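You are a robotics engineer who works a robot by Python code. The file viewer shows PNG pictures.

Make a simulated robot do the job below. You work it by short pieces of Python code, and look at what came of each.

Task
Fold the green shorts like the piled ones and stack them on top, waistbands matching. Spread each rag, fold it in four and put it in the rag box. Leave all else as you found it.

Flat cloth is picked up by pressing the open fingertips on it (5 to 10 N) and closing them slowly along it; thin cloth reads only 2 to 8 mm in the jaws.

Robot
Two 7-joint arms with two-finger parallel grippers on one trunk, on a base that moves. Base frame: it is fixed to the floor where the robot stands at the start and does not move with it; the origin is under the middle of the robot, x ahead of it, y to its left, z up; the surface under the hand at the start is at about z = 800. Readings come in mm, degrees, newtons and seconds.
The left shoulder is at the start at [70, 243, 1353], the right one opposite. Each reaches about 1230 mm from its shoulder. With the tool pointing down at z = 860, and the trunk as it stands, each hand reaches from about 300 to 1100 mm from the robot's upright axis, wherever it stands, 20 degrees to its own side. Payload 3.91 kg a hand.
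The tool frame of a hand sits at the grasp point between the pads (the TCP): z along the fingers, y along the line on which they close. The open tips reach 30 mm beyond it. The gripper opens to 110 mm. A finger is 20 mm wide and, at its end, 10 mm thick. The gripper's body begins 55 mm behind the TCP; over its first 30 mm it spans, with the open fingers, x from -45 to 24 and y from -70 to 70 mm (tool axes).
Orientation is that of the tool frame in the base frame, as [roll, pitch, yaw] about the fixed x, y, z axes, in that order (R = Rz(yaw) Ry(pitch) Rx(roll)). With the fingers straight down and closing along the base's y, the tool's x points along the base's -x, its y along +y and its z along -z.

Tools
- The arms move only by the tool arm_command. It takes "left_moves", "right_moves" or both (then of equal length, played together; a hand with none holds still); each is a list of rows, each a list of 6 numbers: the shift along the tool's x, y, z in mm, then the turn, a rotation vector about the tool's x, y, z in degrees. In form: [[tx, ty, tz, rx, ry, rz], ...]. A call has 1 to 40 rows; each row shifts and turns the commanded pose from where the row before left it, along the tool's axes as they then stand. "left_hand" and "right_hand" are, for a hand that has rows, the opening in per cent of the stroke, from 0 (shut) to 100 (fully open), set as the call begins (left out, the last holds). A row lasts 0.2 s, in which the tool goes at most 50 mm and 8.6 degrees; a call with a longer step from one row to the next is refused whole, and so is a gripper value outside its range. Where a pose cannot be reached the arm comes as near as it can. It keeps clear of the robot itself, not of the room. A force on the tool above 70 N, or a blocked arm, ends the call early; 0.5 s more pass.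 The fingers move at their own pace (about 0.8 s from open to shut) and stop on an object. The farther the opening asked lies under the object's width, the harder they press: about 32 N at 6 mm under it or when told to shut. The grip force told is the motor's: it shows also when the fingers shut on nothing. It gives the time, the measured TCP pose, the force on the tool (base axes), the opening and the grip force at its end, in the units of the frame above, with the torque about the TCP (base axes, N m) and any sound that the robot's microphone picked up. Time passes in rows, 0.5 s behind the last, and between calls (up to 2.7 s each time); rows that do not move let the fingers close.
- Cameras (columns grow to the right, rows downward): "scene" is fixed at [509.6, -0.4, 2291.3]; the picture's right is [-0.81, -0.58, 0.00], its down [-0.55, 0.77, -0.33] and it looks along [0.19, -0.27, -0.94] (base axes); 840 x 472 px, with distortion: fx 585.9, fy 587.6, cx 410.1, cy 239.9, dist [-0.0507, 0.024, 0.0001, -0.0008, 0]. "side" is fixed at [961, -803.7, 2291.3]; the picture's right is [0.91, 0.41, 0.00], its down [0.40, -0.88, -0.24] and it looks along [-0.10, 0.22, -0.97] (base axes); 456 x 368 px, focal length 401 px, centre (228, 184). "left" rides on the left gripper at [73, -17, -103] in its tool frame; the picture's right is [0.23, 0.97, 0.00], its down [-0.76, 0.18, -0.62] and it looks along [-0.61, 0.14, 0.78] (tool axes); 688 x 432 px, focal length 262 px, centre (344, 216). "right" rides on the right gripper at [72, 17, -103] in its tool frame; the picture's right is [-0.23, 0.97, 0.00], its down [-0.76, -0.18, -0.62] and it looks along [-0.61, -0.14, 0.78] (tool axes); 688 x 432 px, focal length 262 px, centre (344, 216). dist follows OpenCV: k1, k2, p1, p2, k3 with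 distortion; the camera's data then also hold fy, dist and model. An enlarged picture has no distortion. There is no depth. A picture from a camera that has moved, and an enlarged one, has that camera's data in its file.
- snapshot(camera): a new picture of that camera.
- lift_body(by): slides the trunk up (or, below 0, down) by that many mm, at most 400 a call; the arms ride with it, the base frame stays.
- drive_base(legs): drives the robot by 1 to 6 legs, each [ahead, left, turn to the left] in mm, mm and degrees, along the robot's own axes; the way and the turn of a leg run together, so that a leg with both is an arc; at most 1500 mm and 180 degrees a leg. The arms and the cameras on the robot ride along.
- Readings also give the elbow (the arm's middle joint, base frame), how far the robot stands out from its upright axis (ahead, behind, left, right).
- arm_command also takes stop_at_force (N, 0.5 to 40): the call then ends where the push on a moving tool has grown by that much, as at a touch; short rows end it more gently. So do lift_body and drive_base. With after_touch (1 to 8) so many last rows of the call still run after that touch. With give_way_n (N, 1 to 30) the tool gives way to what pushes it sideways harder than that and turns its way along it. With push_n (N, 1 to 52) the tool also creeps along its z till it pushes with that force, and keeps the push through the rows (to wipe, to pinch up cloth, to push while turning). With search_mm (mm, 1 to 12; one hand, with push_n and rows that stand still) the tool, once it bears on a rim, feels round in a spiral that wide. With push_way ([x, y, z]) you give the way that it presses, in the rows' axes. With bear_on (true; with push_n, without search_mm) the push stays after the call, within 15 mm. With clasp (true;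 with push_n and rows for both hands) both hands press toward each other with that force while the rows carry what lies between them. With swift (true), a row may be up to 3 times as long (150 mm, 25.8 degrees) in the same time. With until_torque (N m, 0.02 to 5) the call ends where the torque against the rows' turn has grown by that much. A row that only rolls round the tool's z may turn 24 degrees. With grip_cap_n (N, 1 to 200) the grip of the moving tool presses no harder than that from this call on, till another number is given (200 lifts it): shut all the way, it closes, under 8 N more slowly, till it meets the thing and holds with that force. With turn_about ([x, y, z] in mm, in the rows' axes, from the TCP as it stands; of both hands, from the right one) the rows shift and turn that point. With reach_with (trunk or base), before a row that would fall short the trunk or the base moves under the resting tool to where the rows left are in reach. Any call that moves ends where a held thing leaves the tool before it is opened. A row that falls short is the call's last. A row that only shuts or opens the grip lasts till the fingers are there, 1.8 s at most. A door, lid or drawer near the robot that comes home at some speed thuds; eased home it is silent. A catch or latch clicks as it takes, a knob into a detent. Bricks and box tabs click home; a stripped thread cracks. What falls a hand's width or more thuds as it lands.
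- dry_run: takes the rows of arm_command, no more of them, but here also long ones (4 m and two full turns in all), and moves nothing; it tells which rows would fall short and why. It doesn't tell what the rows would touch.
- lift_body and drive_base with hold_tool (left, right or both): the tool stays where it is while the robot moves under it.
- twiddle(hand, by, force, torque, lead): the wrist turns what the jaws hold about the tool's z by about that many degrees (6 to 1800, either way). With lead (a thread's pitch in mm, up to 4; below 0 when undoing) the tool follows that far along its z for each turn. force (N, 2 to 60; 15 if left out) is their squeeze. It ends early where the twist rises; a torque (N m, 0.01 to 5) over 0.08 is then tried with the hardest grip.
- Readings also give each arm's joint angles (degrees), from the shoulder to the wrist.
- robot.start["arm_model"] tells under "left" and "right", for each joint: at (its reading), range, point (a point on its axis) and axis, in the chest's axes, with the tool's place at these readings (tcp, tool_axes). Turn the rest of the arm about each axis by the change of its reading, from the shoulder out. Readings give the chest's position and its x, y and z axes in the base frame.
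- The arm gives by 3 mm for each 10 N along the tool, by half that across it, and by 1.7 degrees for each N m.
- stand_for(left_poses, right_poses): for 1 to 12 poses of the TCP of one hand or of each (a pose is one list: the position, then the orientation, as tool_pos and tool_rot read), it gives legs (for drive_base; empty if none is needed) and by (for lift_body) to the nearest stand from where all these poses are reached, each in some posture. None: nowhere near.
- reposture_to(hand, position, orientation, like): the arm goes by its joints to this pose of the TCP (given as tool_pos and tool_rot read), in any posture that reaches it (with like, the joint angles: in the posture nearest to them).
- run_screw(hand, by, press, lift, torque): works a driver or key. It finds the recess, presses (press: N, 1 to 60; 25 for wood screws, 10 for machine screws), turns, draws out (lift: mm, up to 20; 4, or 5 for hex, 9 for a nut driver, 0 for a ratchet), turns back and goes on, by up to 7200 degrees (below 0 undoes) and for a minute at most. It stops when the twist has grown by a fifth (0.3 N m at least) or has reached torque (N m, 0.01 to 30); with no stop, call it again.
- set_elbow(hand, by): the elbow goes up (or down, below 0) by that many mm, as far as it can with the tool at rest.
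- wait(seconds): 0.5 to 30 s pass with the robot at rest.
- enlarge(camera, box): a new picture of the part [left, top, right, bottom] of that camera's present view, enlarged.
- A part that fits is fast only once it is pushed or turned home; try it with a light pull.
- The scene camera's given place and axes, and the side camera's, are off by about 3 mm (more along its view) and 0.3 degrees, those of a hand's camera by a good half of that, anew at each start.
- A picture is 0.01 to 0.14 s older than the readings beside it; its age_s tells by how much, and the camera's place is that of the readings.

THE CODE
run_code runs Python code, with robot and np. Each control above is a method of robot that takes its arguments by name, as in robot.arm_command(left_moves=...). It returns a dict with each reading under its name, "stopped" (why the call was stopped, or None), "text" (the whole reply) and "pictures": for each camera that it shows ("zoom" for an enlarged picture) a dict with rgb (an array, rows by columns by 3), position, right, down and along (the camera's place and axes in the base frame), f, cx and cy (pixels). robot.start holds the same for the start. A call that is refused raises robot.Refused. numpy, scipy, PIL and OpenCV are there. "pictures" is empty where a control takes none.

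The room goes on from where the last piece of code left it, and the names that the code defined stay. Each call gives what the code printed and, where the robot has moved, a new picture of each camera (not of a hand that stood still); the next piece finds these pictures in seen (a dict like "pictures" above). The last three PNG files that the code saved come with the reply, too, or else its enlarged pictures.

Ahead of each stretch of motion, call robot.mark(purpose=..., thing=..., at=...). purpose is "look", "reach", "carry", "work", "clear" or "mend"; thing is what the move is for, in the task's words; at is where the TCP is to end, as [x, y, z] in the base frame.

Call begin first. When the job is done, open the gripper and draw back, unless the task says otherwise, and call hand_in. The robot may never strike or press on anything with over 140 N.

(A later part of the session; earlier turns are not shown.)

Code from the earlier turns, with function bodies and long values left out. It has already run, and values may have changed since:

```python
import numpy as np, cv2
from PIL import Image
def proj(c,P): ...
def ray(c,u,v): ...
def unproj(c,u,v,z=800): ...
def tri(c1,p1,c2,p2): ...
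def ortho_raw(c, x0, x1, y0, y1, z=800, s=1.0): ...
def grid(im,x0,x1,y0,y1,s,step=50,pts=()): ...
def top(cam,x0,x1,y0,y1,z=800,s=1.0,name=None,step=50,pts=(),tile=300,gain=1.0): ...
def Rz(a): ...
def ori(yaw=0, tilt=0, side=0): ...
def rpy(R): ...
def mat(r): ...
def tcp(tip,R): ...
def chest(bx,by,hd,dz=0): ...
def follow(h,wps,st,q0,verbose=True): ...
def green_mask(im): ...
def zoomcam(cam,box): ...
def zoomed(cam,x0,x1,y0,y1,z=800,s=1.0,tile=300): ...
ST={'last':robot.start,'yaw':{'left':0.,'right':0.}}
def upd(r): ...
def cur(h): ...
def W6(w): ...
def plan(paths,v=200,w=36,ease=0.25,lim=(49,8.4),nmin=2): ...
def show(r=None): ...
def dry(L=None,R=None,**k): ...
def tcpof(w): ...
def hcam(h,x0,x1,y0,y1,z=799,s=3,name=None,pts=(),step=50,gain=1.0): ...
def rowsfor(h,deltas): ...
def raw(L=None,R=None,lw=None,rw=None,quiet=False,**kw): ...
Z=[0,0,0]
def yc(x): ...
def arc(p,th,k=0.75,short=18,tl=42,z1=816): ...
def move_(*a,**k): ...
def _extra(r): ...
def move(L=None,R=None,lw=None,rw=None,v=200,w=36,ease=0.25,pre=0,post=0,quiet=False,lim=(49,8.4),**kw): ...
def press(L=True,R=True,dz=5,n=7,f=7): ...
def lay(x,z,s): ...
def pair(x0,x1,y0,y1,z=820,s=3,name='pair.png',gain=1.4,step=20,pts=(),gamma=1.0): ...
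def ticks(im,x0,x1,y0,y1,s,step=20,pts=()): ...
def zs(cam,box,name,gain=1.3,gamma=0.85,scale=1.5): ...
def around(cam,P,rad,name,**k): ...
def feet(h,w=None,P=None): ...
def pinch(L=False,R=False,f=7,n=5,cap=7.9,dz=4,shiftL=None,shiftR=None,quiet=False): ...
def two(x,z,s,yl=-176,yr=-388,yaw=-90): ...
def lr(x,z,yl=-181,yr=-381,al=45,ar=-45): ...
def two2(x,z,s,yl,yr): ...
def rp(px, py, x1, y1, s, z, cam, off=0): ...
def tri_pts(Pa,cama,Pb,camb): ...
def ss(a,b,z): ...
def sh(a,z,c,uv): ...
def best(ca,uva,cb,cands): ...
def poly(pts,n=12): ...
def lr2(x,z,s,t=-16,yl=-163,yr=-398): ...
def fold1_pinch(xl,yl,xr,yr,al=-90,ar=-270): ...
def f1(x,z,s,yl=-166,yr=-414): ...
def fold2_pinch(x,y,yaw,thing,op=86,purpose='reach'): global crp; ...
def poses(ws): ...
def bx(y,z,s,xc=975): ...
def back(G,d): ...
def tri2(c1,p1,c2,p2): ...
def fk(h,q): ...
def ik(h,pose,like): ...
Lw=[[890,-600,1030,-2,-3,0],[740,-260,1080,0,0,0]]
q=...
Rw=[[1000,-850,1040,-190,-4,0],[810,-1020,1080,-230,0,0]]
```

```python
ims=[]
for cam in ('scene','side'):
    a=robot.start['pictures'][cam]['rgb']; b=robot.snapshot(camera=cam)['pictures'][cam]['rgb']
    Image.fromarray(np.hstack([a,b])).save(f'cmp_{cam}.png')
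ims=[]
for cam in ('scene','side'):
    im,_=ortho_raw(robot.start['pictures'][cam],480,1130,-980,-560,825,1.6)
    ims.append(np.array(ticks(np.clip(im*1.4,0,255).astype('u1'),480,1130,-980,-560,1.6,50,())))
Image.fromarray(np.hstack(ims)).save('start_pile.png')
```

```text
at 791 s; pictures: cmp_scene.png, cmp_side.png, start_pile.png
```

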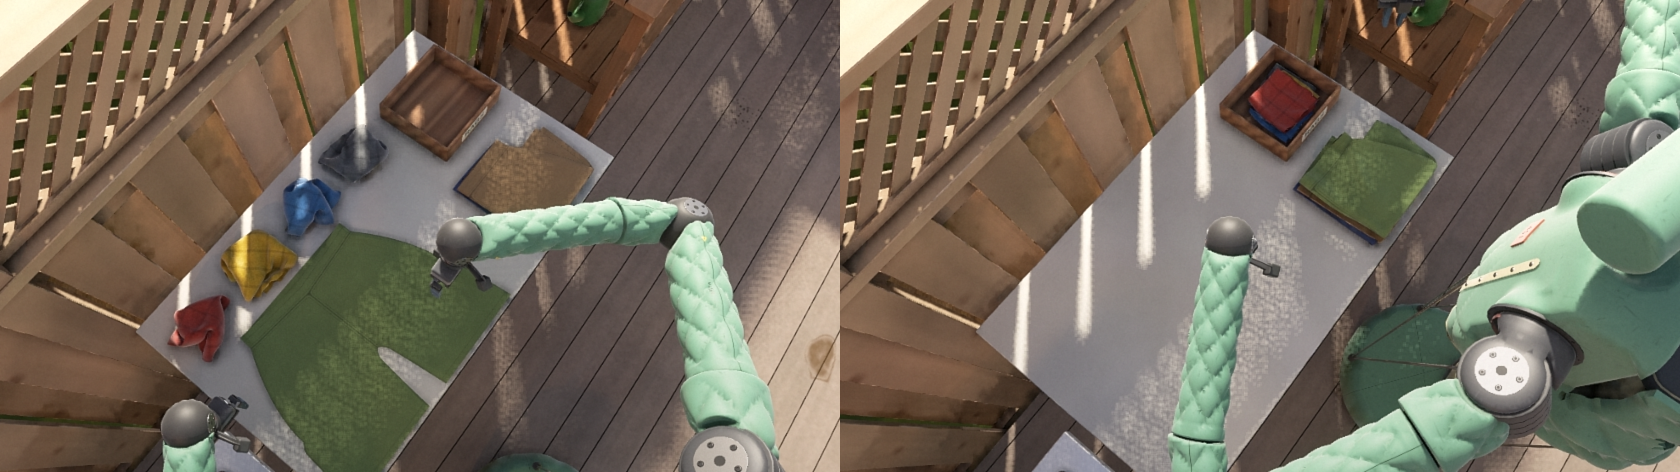

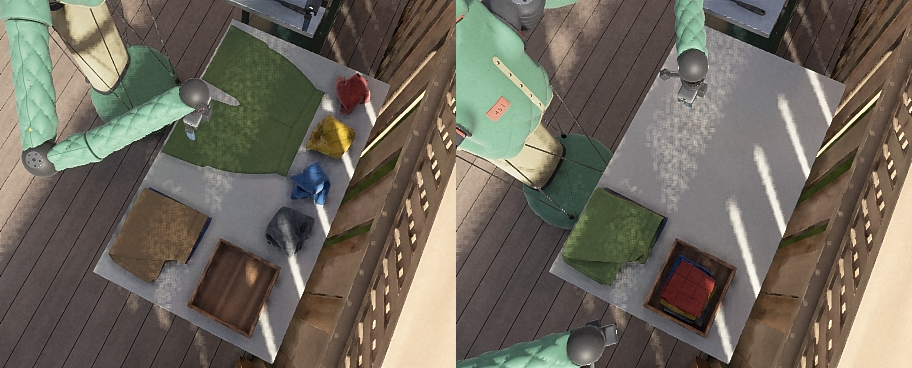

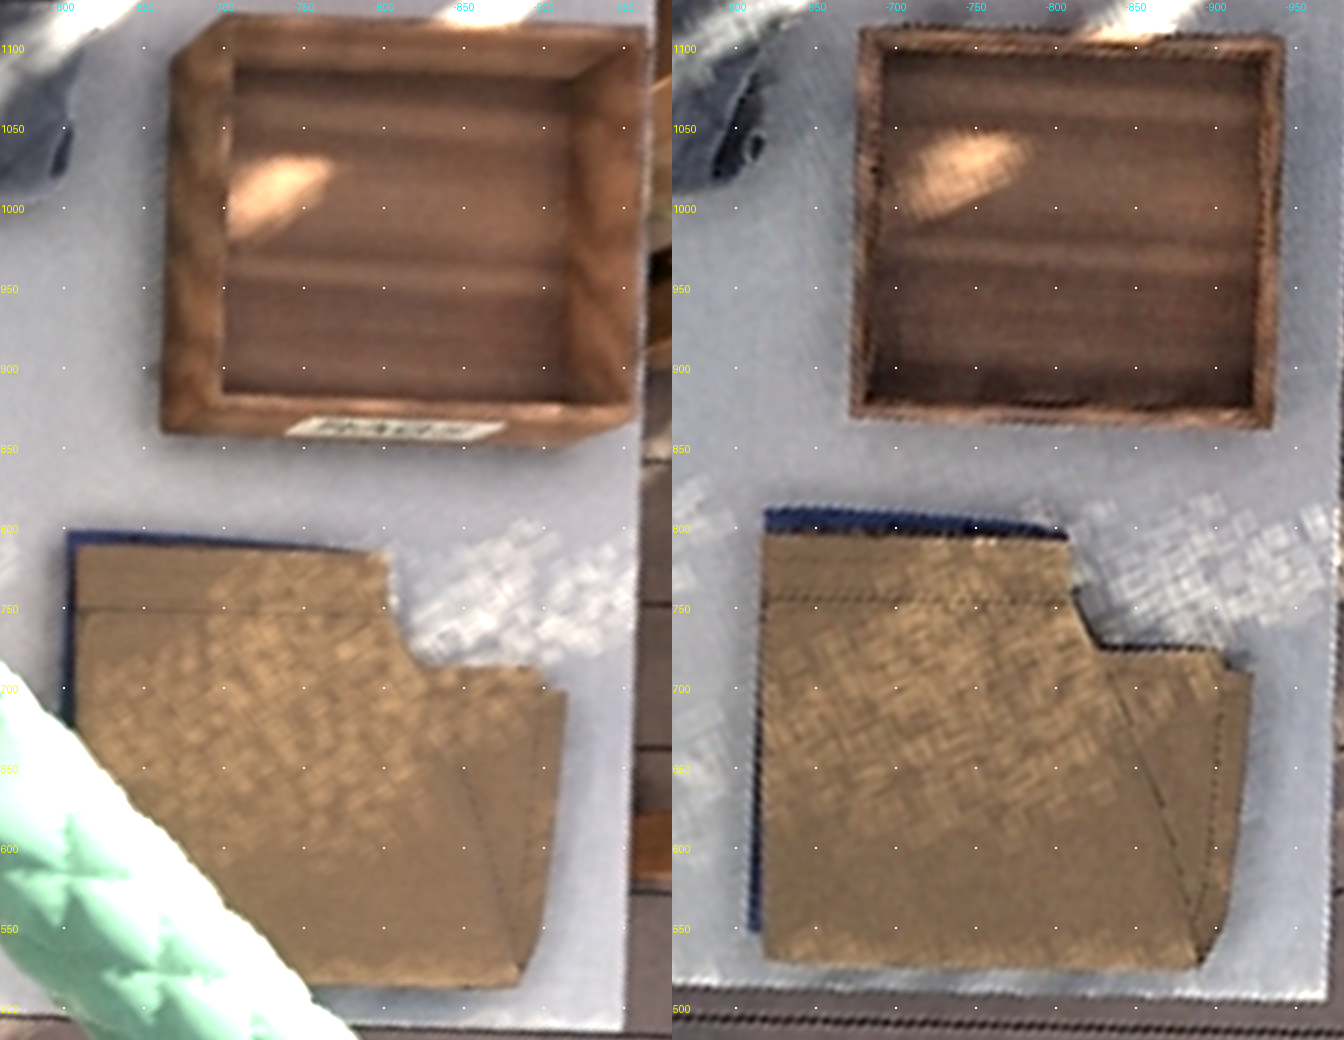

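```python
robot.mark(purpose='clear',thing='both hands (open, job done)',at=ST['last']['left_tool_pos'])
raw(L=[Z],R=[Z],lw=100,rw=100,grip_cap_n=200)
```

```text
left tip [ 741.5 -258.9 1079.8   -0.4    0.2    0. ] w 99.8 grip 0.1 F [0.8, -0.9, -0.3] q [ 61.  64. -64. 130.  80. -98.  63.] elb [476.0, 167.0, 1242.0]
right tip [  807.8 -1019.4  1078.4  -230.3    -0.4     0.5] w 99.5 grip 0.0 F [-0.9, -0.6, 0.5] q [ 108.   75. -117.  115.  -90.   79.   89.] elb [392.0, -1300.0, 1395.0]
t 791.7 base [156.4, -545.6, -0.4] stopped None
at 792 s; pictures: scene, right, left, side
```

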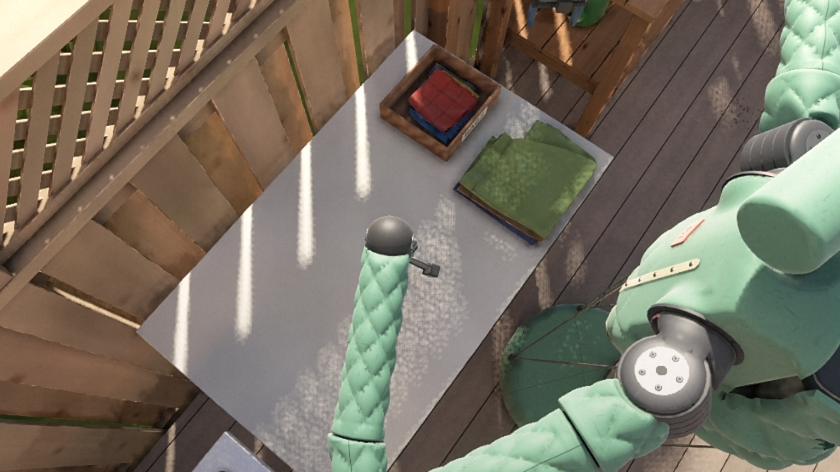

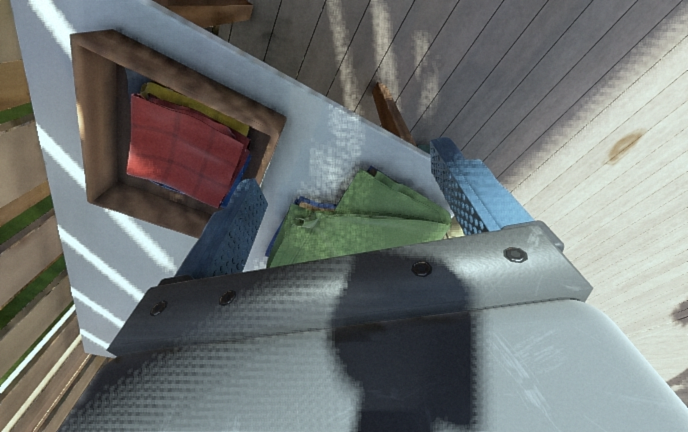

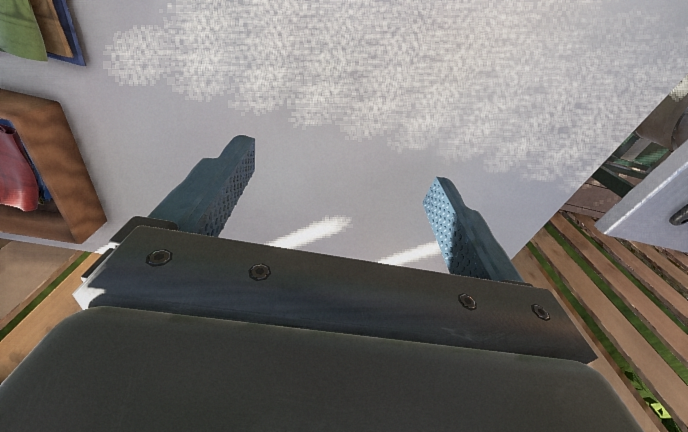

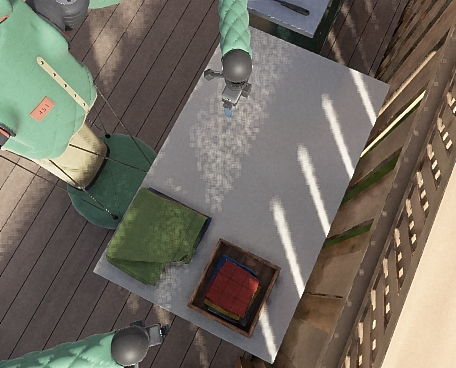

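Request:
hand_in()

```text
Handed in.
```

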